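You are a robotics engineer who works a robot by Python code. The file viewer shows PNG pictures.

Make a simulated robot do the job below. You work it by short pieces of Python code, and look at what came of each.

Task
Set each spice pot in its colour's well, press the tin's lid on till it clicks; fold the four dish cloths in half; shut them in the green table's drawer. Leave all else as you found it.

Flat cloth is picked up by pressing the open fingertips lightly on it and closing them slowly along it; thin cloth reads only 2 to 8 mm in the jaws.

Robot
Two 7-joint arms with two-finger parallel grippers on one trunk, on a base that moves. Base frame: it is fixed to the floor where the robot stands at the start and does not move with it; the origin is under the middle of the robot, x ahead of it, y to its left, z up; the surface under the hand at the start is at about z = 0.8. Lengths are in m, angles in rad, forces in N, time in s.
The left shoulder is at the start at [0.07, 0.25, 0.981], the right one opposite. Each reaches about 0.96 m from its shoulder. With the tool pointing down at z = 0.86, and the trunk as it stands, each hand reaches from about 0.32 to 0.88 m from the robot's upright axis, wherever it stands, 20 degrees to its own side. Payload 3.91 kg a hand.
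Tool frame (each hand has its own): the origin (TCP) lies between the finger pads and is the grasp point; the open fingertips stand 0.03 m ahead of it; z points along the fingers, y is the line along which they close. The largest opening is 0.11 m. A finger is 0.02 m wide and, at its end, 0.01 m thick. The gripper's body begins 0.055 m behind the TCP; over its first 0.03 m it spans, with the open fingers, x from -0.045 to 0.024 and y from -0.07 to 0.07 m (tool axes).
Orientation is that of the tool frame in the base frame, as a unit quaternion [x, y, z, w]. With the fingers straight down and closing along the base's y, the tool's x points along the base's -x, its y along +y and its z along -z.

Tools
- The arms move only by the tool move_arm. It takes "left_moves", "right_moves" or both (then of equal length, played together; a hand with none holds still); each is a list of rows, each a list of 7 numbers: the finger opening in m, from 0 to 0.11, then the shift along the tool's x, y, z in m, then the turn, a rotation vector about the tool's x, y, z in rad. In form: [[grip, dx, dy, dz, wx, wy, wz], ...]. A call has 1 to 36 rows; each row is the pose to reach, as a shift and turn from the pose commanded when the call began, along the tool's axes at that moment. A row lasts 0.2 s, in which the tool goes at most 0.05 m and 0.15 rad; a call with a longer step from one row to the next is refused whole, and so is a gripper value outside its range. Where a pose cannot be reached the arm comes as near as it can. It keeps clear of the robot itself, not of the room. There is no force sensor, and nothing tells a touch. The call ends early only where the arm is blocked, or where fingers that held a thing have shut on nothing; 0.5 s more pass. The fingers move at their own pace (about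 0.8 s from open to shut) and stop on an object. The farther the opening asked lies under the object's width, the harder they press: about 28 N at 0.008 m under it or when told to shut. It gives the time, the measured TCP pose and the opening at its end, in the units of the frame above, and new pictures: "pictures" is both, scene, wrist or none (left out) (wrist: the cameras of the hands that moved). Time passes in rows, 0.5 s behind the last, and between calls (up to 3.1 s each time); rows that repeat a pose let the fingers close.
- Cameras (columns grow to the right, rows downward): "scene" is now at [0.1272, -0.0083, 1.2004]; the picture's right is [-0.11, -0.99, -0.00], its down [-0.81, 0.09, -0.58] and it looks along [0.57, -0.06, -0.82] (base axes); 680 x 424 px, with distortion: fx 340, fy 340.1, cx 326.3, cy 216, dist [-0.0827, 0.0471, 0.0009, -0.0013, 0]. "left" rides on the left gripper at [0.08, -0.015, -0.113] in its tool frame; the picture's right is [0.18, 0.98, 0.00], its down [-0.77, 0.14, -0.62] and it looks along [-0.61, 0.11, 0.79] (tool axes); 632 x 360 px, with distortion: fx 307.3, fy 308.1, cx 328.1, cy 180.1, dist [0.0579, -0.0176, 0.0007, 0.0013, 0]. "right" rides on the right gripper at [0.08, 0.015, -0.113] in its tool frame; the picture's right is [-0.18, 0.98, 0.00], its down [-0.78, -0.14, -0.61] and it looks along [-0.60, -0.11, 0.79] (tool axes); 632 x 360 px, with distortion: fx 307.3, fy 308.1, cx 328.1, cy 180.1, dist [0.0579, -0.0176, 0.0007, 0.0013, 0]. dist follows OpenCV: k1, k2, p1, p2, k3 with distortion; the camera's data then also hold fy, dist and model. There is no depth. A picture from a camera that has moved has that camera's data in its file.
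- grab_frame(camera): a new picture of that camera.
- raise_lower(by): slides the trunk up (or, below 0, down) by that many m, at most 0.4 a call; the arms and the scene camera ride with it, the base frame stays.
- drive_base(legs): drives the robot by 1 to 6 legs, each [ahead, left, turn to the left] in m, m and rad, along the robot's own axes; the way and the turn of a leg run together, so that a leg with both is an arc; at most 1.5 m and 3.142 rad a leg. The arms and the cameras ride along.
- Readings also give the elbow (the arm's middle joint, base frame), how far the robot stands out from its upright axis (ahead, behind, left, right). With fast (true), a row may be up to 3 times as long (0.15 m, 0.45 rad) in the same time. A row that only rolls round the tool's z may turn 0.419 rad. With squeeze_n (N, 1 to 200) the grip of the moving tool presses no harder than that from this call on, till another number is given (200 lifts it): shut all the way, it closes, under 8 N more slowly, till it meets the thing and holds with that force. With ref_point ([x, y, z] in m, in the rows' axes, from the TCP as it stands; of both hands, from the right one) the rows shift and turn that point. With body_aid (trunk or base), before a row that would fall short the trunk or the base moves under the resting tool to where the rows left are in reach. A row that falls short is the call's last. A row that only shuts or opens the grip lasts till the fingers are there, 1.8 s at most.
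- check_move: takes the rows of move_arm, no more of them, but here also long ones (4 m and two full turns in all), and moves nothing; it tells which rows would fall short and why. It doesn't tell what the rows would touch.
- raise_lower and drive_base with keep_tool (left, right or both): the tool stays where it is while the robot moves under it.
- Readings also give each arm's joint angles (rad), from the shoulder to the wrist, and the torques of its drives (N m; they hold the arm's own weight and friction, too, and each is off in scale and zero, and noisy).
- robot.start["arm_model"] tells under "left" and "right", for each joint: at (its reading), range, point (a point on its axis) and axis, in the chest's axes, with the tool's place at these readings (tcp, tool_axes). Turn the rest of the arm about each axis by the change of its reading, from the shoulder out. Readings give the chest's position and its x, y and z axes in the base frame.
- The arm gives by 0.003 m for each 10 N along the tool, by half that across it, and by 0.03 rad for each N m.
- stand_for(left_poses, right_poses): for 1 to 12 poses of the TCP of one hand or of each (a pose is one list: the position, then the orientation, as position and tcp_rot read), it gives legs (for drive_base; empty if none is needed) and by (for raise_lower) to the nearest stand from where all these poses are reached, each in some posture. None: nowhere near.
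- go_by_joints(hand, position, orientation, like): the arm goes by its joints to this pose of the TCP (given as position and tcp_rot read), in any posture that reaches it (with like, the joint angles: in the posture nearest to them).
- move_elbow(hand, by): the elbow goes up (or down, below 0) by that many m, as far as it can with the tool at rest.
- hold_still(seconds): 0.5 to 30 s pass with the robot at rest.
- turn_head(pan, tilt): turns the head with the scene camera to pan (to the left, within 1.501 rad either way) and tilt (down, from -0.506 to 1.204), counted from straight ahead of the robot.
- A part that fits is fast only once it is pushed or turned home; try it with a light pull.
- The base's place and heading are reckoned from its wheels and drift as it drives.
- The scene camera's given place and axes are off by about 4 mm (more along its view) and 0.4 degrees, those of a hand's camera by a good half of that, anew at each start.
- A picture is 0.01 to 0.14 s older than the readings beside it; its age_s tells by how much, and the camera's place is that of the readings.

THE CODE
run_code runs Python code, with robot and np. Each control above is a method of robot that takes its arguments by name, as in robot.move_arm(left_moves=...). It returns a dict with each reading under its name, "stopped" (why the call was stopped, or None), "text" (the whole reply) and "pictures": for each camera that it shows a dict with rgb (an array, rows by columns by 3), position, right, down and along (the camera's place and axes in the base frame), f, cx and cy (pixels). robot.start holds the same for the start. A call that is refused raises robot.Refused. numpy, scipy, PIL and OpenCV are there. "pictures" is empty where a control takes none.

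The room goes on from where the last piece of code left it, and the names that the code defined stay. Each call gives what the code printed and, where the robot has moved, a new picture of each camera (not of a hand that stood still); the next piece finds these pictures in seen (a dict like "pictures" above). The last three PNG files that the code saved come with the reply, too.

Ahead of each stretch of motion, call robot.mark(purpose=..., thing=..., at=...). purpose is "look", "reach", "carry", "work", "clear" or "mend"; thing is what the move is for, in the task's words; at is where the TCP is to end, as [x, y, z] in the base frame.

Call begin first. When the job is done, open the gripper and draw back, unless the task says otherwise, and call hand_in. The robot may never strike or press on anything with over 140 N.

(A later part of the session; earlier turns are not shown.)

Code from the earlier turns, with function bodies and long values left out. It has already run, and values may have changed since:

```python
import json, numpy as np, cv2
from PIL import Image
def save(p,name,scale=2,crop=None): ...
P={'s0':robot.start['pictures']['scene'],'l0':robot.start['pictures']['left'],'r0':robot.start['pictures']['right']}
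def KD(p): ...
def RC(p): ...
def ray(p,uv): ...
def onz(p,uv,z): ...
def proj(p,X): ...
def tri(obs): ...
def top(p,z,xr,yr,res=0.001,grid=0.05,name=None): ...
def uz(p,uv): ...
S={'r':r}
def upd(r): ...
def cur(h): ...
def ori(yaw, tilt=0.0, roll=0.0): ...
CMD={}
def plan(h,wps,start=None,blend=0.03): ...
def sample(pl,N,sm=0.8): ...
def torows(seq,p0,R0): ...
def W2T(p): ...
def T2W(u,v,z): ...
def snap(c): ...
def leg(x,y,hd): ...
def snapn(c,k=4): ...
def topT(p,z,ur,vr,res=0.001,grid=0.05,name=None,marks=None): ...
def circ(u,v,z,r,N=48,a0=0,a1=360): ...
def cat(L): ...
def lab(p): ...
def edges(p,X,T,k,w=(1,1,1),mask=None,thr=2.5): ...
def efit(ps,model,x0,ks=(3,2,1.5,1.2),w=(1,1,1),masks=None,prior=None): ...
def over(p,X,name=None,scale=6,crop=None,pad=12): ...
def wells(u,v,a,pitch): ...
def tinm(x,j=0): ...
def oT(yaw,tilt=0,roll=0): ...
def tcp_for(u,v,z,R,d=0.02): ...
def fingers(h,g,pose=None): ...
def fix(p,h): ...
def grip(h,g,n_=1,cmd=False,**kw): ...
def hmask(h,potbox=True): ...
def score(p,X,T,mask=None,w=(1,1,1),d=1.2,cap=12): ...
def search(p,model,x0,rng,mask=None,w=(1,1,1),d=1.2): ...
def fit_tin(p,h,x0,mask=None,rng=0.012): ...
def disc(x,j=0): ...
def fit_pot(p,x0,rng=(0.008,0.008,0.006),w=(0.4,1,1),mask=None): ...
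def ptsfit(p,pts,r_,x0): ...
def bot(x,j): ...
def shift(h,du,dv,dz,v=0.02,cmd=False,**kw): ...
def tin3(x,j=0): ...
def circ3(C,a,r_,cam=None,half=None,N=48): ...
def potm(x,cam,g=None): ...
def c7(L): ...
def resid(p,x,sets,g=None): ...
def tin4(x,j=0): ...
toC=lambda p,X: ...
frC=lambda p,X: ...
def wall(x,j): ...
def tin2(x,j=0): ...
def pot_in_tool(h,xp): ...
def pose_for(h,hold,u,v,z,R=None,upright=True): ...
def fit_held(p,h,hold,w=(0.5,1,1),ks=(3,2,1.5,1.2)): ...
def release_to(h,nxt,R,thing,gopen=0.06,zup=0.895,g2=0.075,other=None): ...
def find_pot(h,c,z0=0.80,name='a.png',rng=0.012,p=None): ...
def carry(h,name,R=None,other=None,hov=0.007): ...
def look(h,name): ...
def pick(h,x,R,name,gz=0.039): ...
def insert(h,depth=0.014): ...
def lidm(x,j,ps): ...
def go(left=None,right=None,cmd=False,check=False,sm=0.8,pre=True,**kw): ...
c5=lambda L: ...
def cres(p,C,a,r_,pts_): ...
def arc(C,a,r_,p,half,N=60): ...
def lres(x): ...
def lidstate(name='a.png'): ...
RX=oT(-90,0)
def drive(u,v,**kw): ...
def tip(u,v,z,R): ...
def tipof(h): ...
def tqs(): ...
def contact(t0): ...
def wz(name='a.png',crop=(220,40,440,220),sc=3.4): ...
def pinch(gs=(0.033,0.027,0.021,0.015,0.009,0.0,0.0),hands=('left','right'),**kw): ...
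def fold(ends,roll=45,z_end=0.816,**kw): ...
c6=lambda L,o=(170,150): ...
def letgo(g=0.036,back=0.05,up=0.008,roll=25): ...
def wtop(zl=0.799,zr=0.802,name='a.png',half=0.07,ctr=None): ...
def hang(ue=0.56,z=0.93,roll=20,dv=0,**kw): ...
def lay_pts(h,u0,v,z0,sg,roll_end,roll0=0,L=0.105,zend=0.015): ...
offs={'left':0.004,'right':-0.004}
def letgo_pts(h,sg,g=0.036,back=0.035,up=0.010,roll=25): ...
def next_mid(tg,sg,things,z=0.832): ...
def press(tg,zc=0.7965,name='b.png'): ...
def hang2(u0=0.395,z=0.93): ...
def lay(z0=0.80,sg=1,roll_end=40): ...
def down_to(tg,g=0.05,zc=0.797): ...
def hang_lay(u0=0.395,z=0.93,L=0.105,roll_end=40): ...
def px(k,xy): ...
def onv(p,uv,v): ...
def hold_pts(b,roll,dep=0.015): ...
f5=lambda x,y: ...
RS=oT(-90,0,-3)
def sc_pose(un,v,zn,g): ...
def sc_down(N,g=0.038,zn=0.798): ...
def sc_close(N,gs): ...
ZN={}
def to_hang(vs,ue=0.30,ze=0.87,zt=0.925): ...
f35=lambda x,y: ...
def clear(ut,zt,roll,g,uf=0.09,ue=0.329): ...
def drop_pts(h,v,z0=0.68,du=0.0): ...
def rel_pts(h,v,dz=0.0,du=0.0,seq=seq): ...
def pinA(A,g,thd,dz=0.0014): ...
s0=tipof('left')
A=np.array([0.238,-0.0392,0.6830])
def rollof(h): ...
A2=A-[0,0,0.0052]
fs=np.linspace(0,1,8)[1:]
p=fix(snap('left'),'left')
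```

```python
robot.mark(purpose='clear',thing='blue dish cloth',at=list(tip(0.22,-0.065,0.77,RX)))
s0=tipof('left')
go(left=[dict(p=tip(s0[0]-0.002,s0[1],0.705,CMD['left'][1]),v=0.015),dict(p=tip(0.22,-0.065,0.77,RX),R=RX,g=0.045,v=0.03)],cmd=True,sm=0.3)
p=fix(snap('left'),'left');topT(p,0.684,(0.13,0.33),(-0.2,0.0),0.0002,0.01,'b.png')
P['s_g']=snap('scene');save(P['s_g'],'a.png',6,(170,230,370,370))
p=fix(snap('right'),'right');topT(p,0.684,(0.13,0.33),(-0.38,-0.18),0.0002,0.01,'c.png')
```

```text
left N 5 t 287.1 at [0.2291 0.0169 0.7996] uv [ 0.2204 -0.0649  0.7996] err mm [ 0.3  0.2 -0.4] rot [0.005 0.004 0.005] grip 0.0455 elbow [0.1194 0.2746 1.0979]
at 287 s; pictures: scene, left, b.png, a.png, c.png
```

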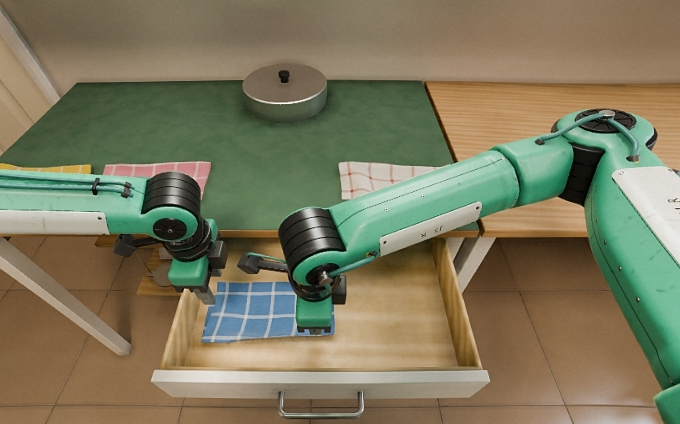

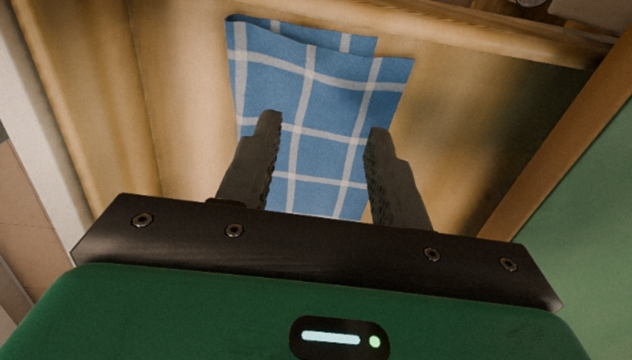

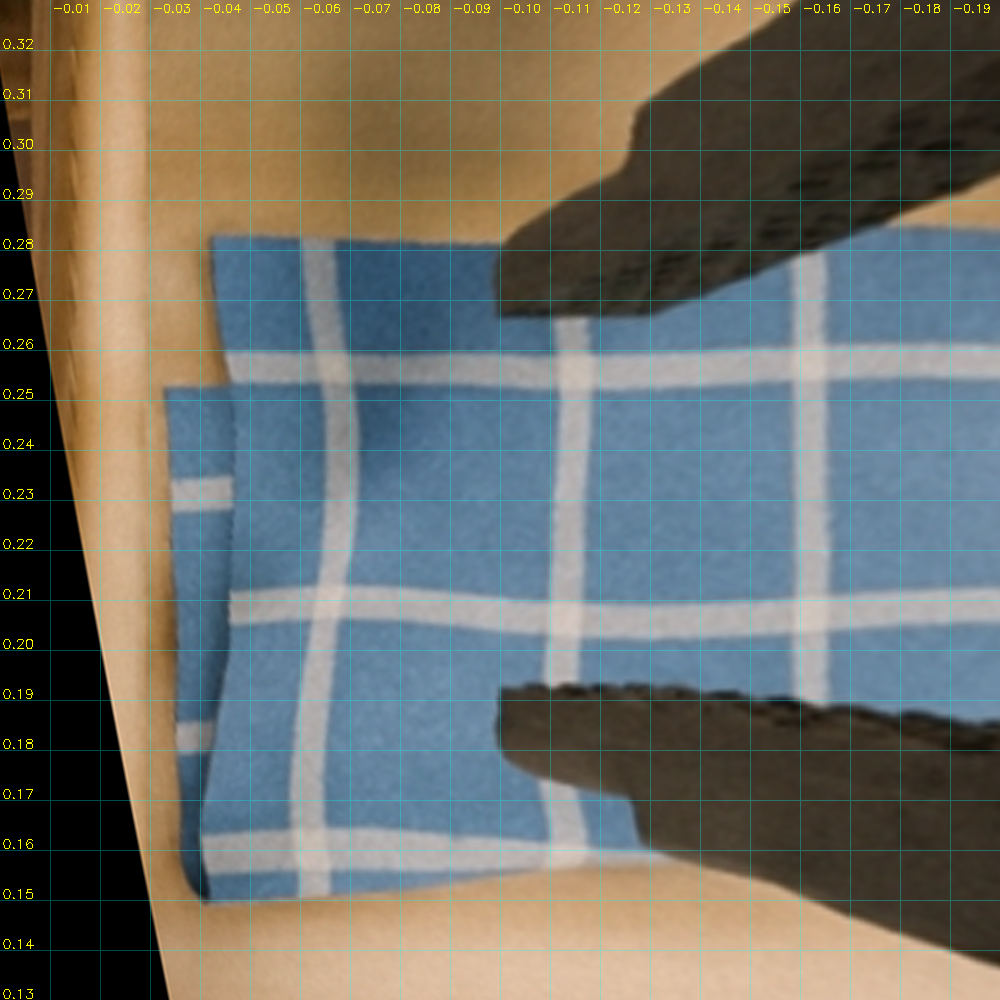

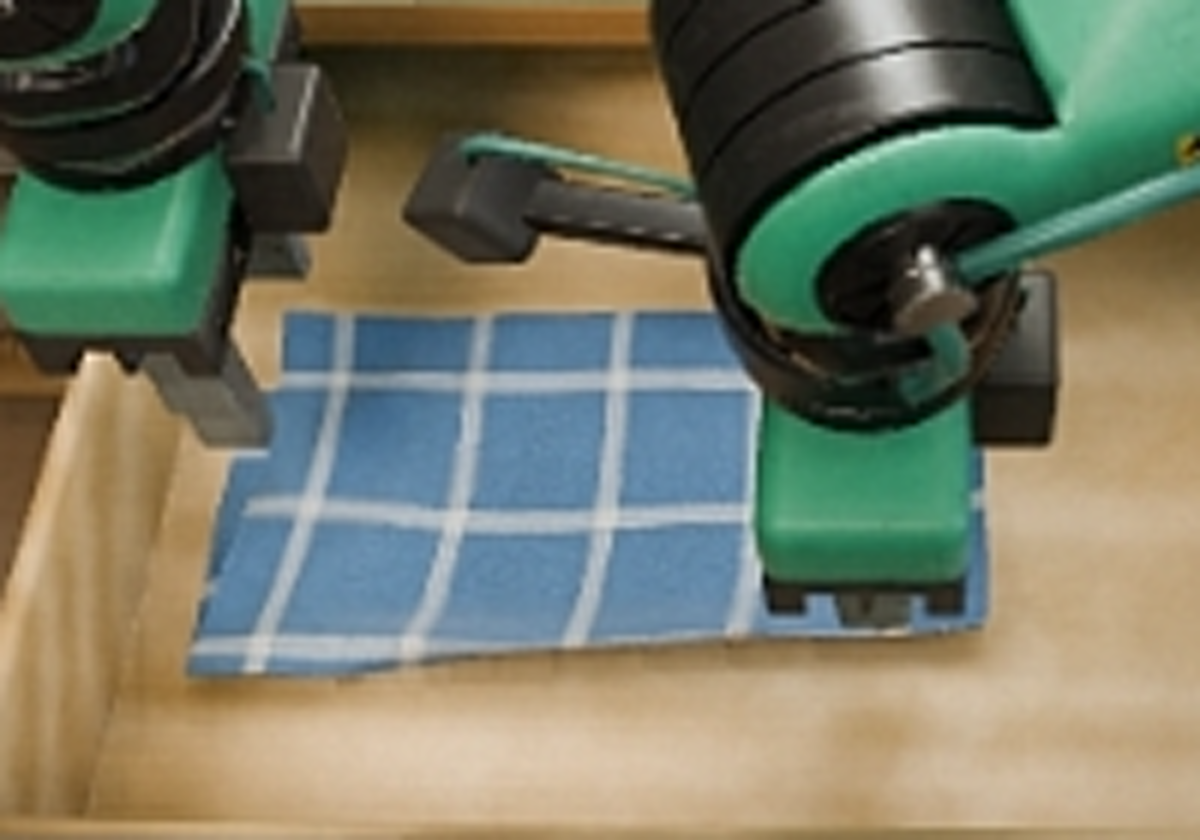

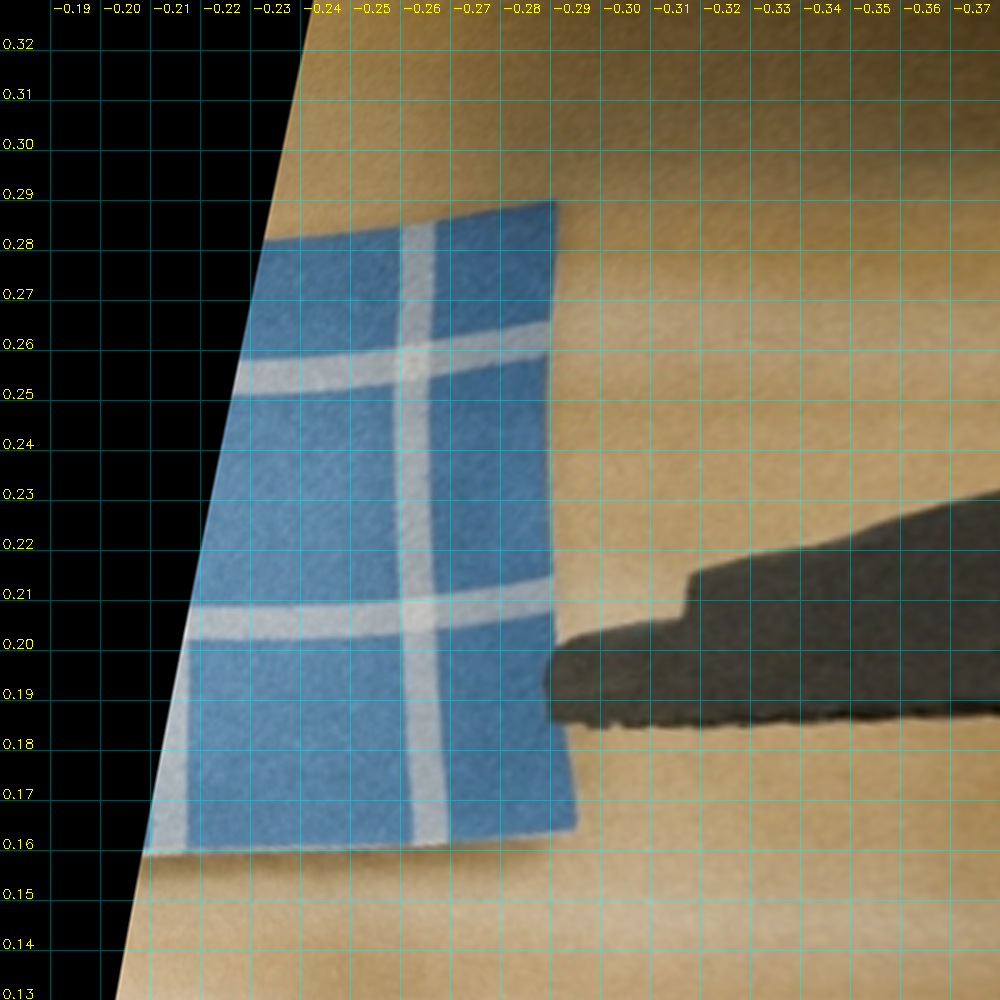

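```python
def to_spine(tg,g=0.038):
    a={}
    for h in tg:
        s0=tipof(h);dv=tg[h][1]-s0[1]
        a[h]=[dict(p=tip(s0[0]+0.25*(0.36-s0[0]),s0[1]+0.12*dv,0.83,RX),R=RX,v=0.035),dict(p=tip(0.36,s0[1]+0.55*dv,0.865,RX),g=g,n=4,v=0.046),dict(p=tip(tg[h][0]-0.03,s0[1]+0.95*dv,0.858,RX),n=4,v=0.046),dict(p=tip(*tg[h],0.835,RS),R=RS,n=2)]
    return a
tg={'left':(0.531,-0.335),'right':(0.511,-0.525)}
robot.mark(purpose='reach',thing='white dish cloth',at=list(tip(*tg['left'],0.80,RS)))
go(**to_spine(tg))
wtop(0.803,0.803,'b.png',half=0.07,ctr={h:(tg[h][0]-0.03,tg[h][1]) for h in tg})
wz('a.png')
P['s_g']=snap('scene');topT(P['s_g'],0.684,(0.07,0.37),(-0.54,0.02),0.0005,0.05,'c.png')
```

```text
left N 13 t 290.9 at [ 0.6162 -0.1263  0.8667] uv [ 0.5322 -0.3353  0.8667] err mm [-0.2 -0.4  1.7] rot [ 0.    -0.005 -0.006] grip 0.0385 elbow [ 0.2458 -0.1051  1.091 ]
right N 13 t 290.9 at [ 0.6646 -0.3132  0.8655] uv [ 0.5117 -0.5272  0.8655] err mm [-0.  -2.4  0.5] rot [ 0.002  0.001 -0.   ] grip 0.0381 elbow [ 0.2027 -0.7216  1.0908]
at 291 s; pictures: scene, right, left, b.png, a.png, c.png
```

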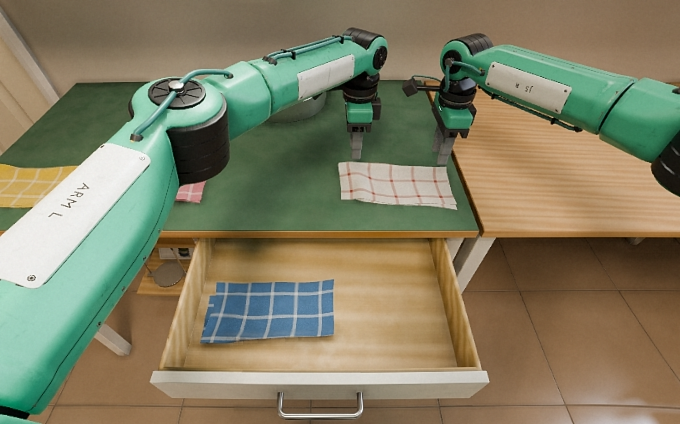

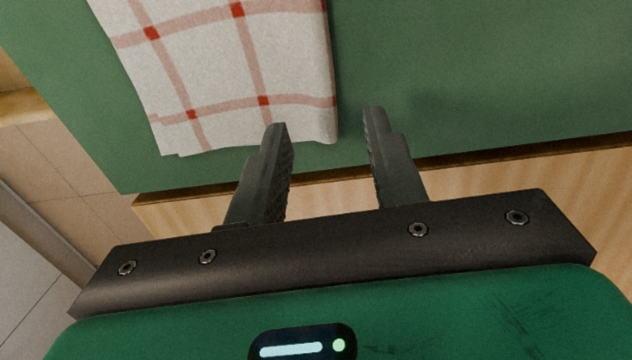

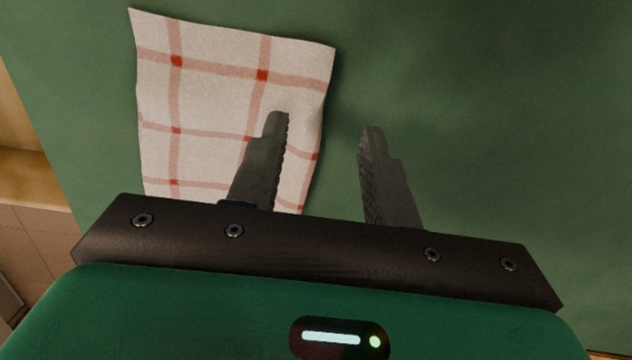

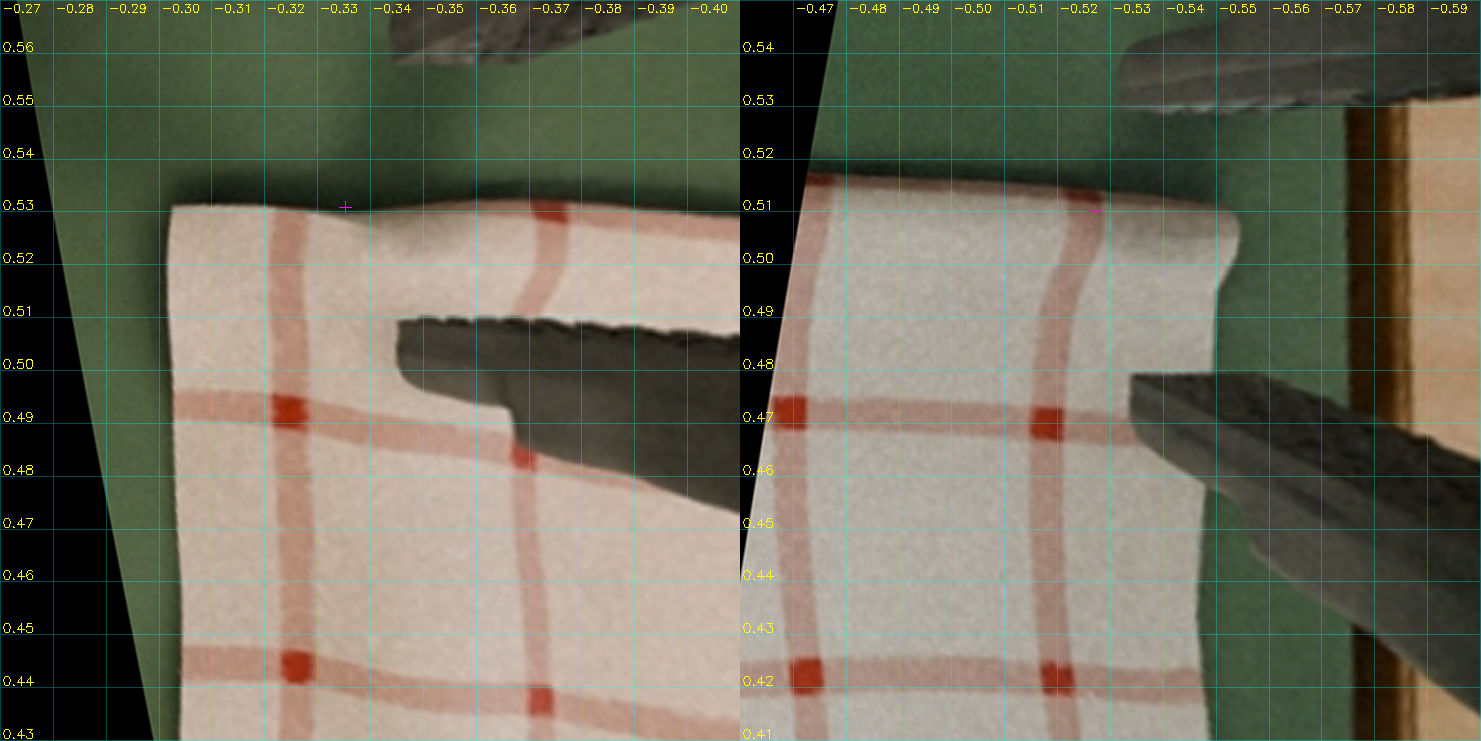

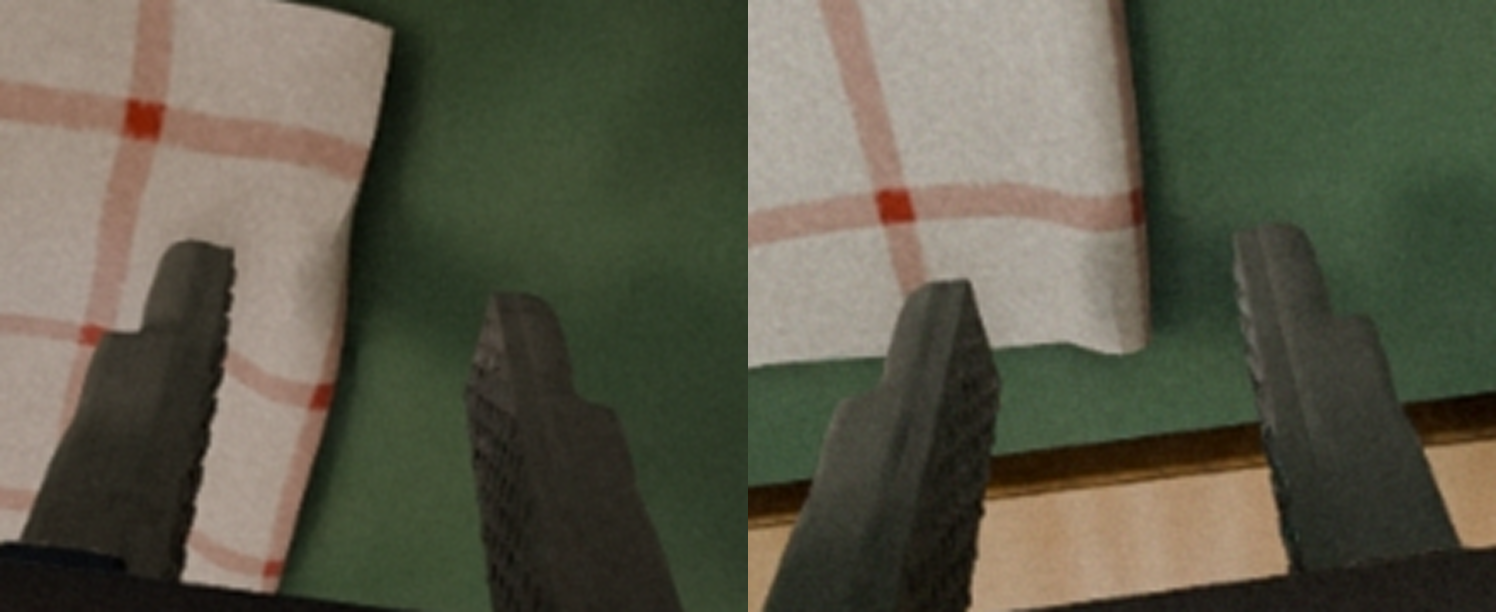

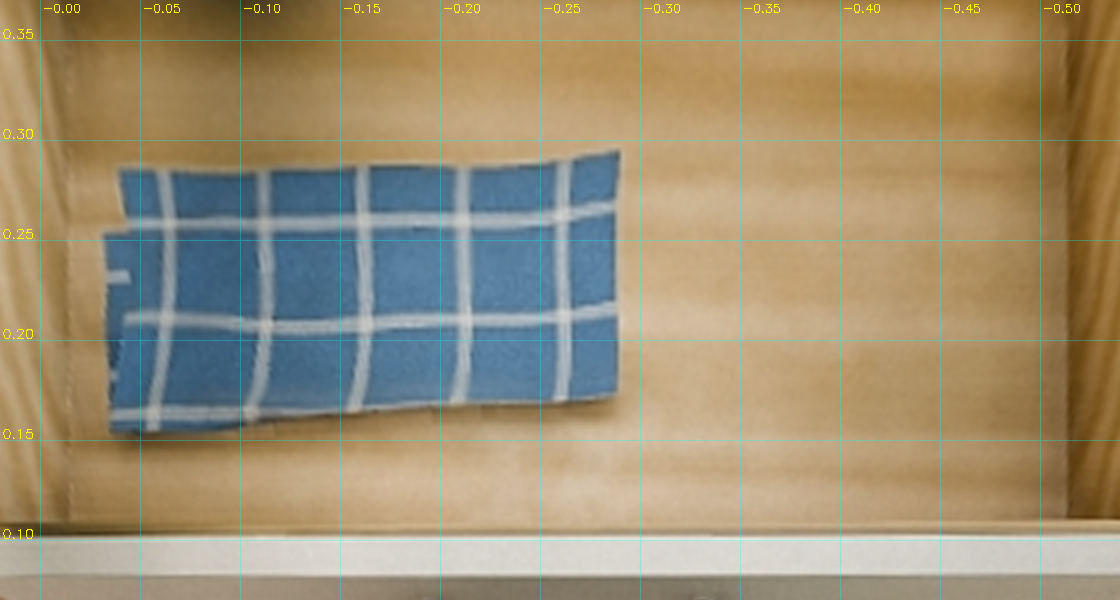

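```python
def upright(p,ctr,hw,name=None,W=1400,H=600):
    # virtual camera at same place, looking at ctr, z up
    o=p['position'];c=T2W(*ctr);f=c-o;dist=np.linalg.norm(f);f/=dist;r=np.cross(f,[0,0,1]);r/=np.linalg.norm(r);dn=np.cross(f,r)
    xs=np.linspace(-hw,hw,W);ys=np.linspace(-hw*H/W,hw*H/W,H);X,Y=np.meshgrid(xs,ys)
    pts=c+X.reshape(-1,1)*r+Y.reshape(-1,1)*dn
    uv=proj(p,pts).reshape(H,W,2).astype(np.float32);im=cv2.remap(p['rgb'],uv[...,0],uv[...,1],cv2.INTER_CUBIC)
    if name: Image.fromarray(im).save(name)
    return im
a=upright(P['wr_h'],(0.43,-0.33,0.805),0.09,H=380);b=upright(P['wr_g'],(0.43,-0.35,0.805),0.09,H=560)
Image.fromarray(np.vstack([a,b])).save('a.png')
pl=fix(snap('left'),'left');a=upright(pl,(0.46,-0.34,0.80),0.09,H=900,name='b.png')
upright(P['s_b0'],(0.44,-0.36,0.80),0.09,H=700,name='c.png')
```

```text
at 291 s; pictures: a.png, b.png, c.png
```

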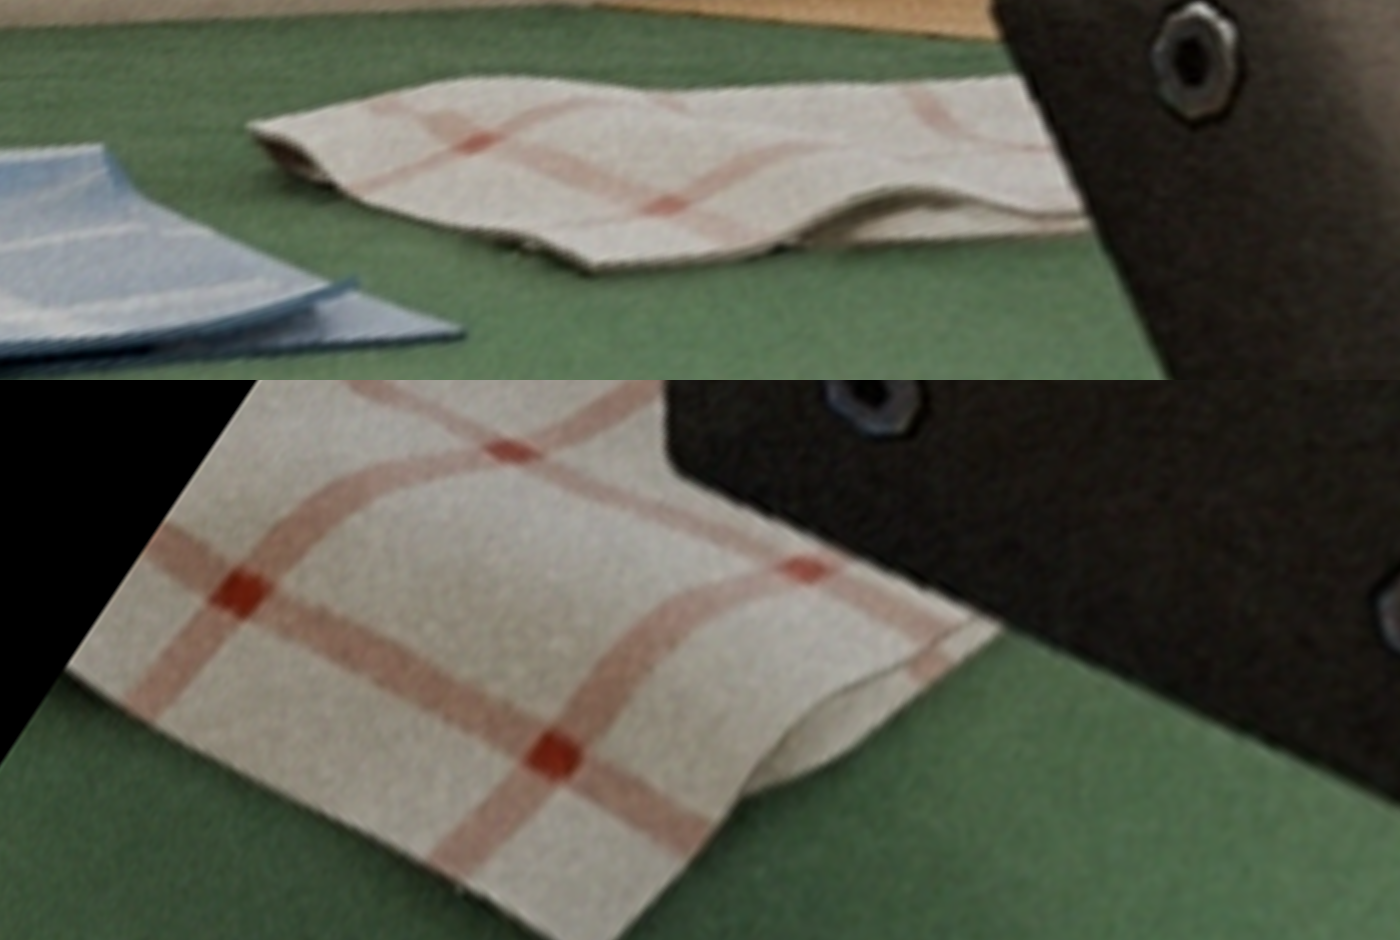

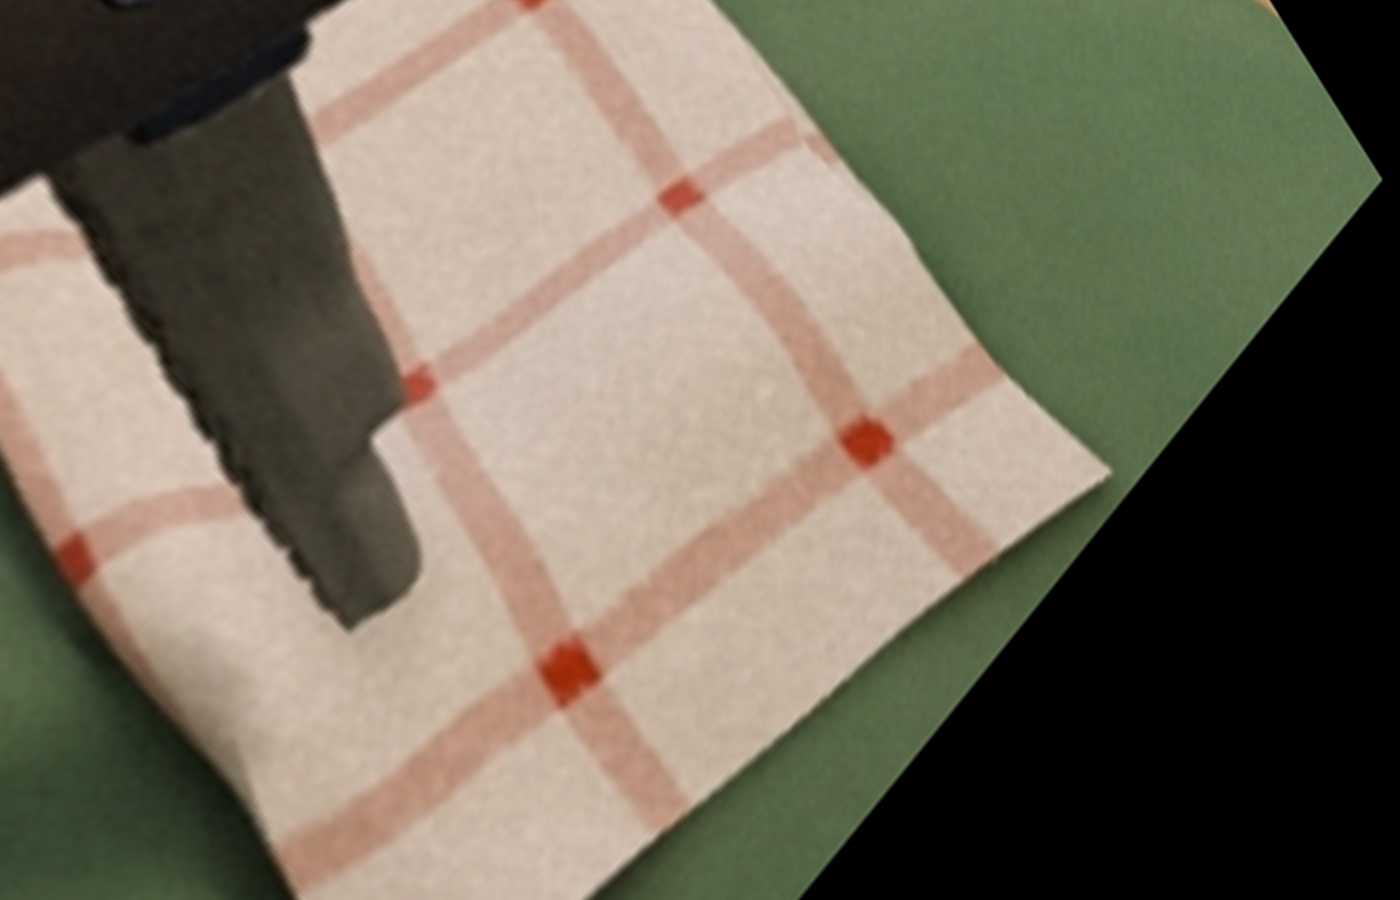

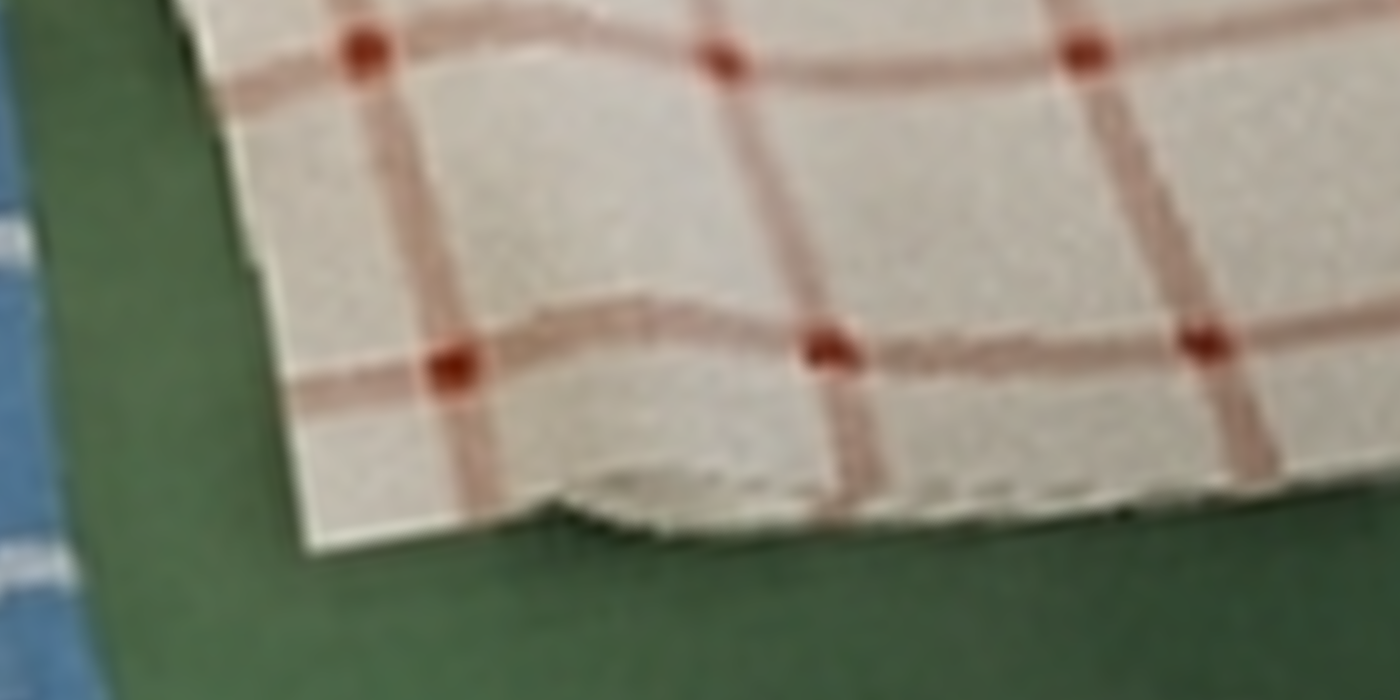

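```python
N={'left':(0.517,-0.321),'right':(0.493,-0.520)}
robot.mark(purpose='reach',thing='white dish cloth',at=list(sc_pose(*N['left'],0.798,0.038)['p']))
ok=sc_down(N,zn=0.7975)
wz('c.png',(260,40,420,190),4.6)
if ok:
    robot.mark(purpose='work',thing='white dish cloth',at=list(sc_pose(0.495,-0.321,0.798,0.038)['p']))
    N['left']=(0.494,-0.321)
    go(left=[dict(sc_pose(*N['left'],ZN['left'],0.038),v=0.005)],cmd=True,sm=0.0,quiet=True)
    wz('a.png',(260,40,420,190),4.6)
    p=fix(snap('left'),'left');topT(p,0.802,(0.38,0.56),(-0.44,-0.26),0.00018,0.01,'b.png')
```

```text
{'left': (array([ 0.5355, -0.3213,  0.7986]), np.float64(2.1)), 'right': (array([ 0.5124, -0.5204,  0.798 ]), np.float64(1.5))}
at 294 s; pictures: scene, right, left, c.png, a.png, b.png
```

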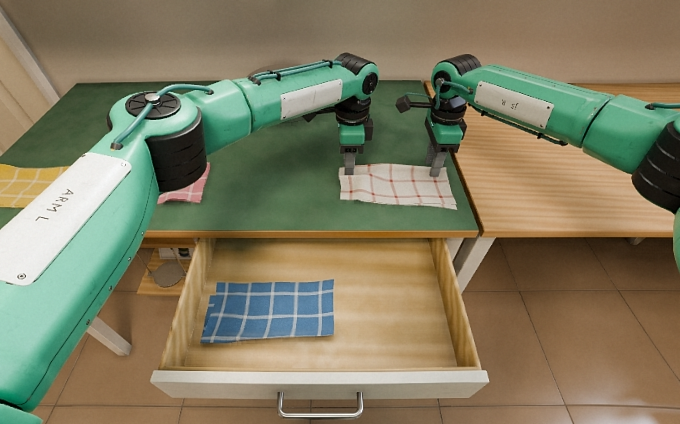

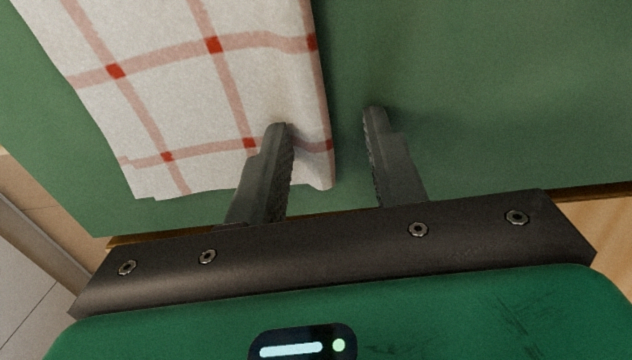

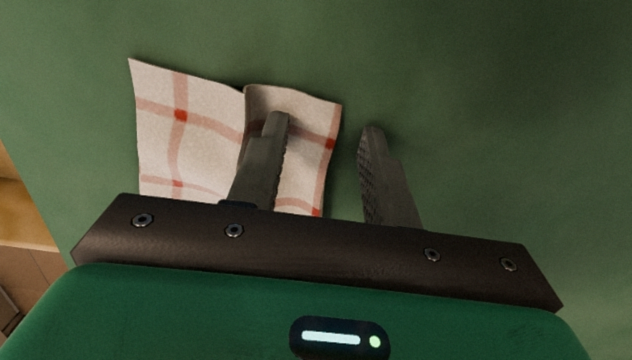

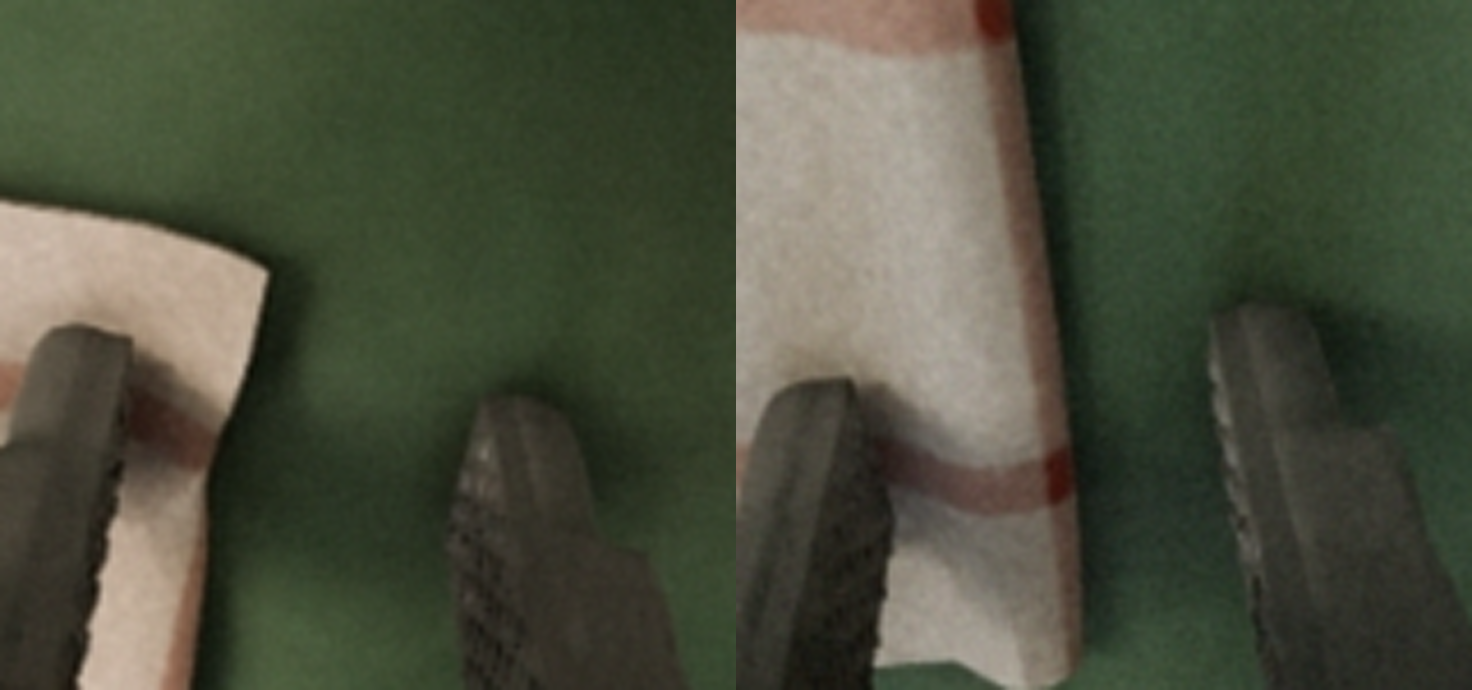

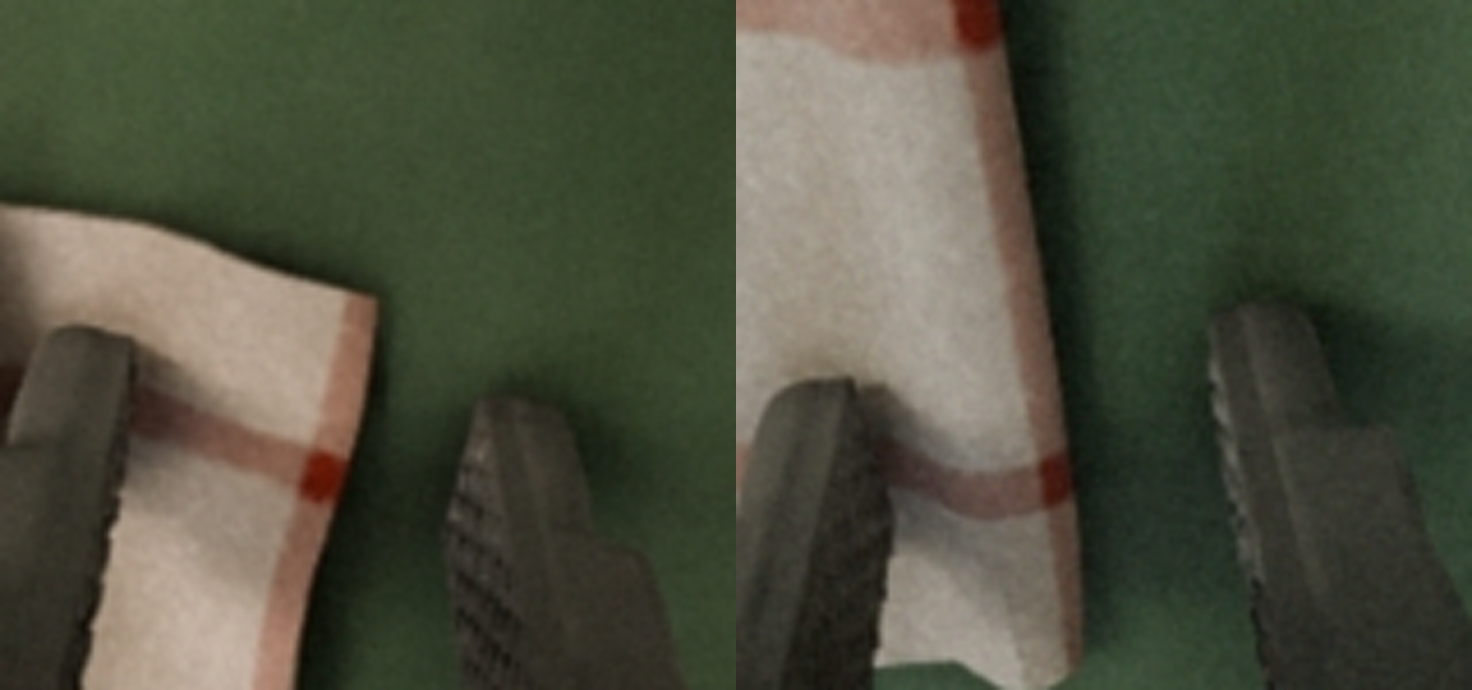

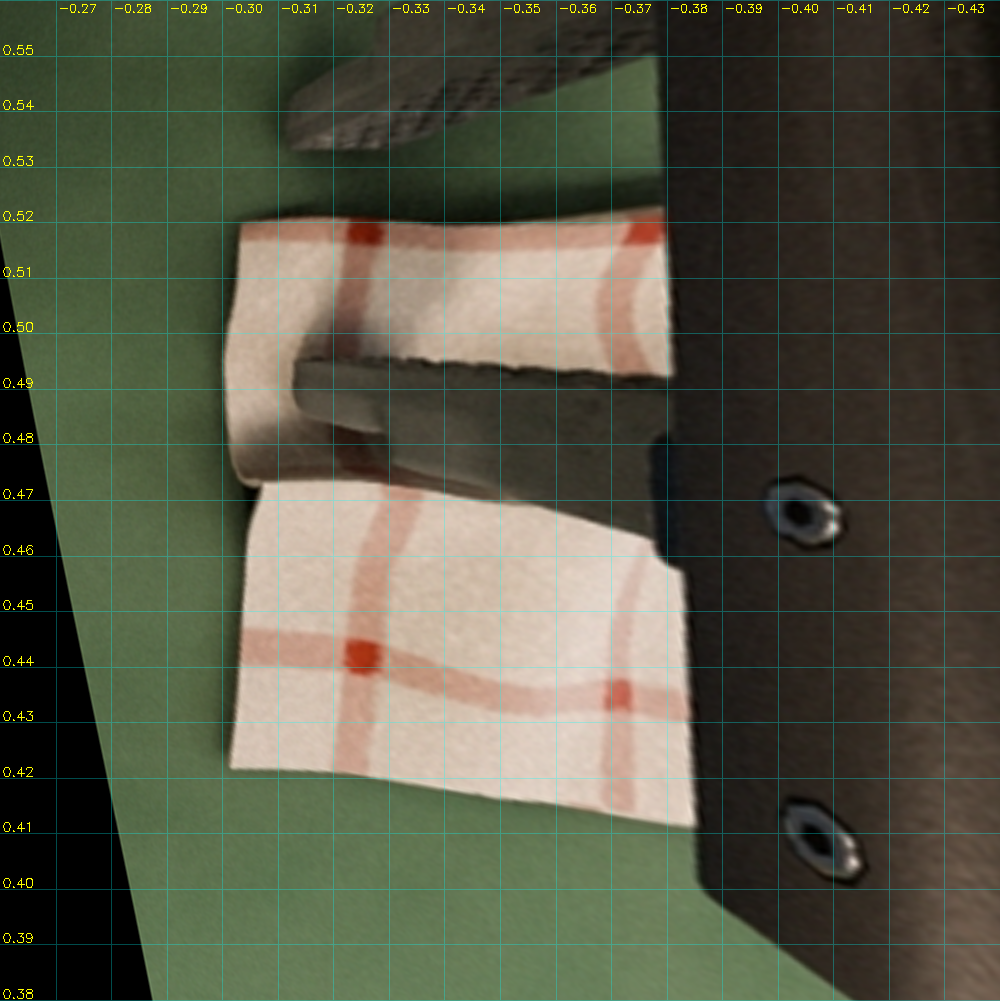

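```python
robot.mark(purpose='work',thing='white dish cloth',at=list(sc_pose(*N['left'],0.798,0.003)['p']))
r=sc_close(N,(0.032,0.026,0.020,0.014,0.008,0.0,0.0))
wz('c.png',(260,40,420,190),4.6)
w=[r[h+'_grip_width'] for h in N]
if min(w)>0.0015:
    vs={'left':-0.272,'right':-0.471}
    robot.mark(purpose='carry',thing='white dish cloth',at=list(tip(0.21,vs['left'],0.70,oT(-90,0,24))))
    a={}
    for h in vs:
        s0=tipof(h);dv=vs[h]-s0[1]
        a[h]=[dict(p=tip(s0[0]-0.012,s0[1],0.845,RX),R=RX,v=0.016),dict(p=tip(s0[0]-0.05,s0[1],0.895,RX),v=0.02),dict(p=tip(s0[0]-0.10,s0[1]+0.1*dv,0.93,RX),v=0.022),dict(p=tip(0.375+offs[h],s0[1]+0.4*dv,0.935,RX),v=0.018)]
    go(**a)
    P['wl_g']=fix(snap('left'),'left');P['wr_g']=fix(snap('right'),'right');P['s_g']=snap('scene')
    save(P['s_g'],'a.png',6,(290,140,490,260));wz('b.png',(240,0,420,160),4.1)
```

```text
{'left': (array([ 0.4959, -0.3212,  0.7994]), np.float64(2.1), 0.0063), 'right': (array([ 0.4956, -0.5212,  0.8014]), np.float64(4.1), 0.0035)}
left N 11 t 299.3 at [ 0.4598 -0.1484  0.9628] uv [ 0.3781 -0.3008  0.9628] err mm [-1.1  0.3 -2.2] rot [-0.004  0.005 -0.   ] grip 0.0028 elbow [0.2394 0.0458 1.1731]
right N 11 t 299.3 at [ 0.5227 -0.3365  0.9617] uv [ 0.3707 -0.499   0.9617] err mm [-1.   1.8 -3.3] rot [-0.002  0.008 -0.002] grip 0.0024 elbow [ 0.1462 -0.7955  1.1378]
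at 300 s; pictures: scene, right, left, c.png, a.png, b.png
```

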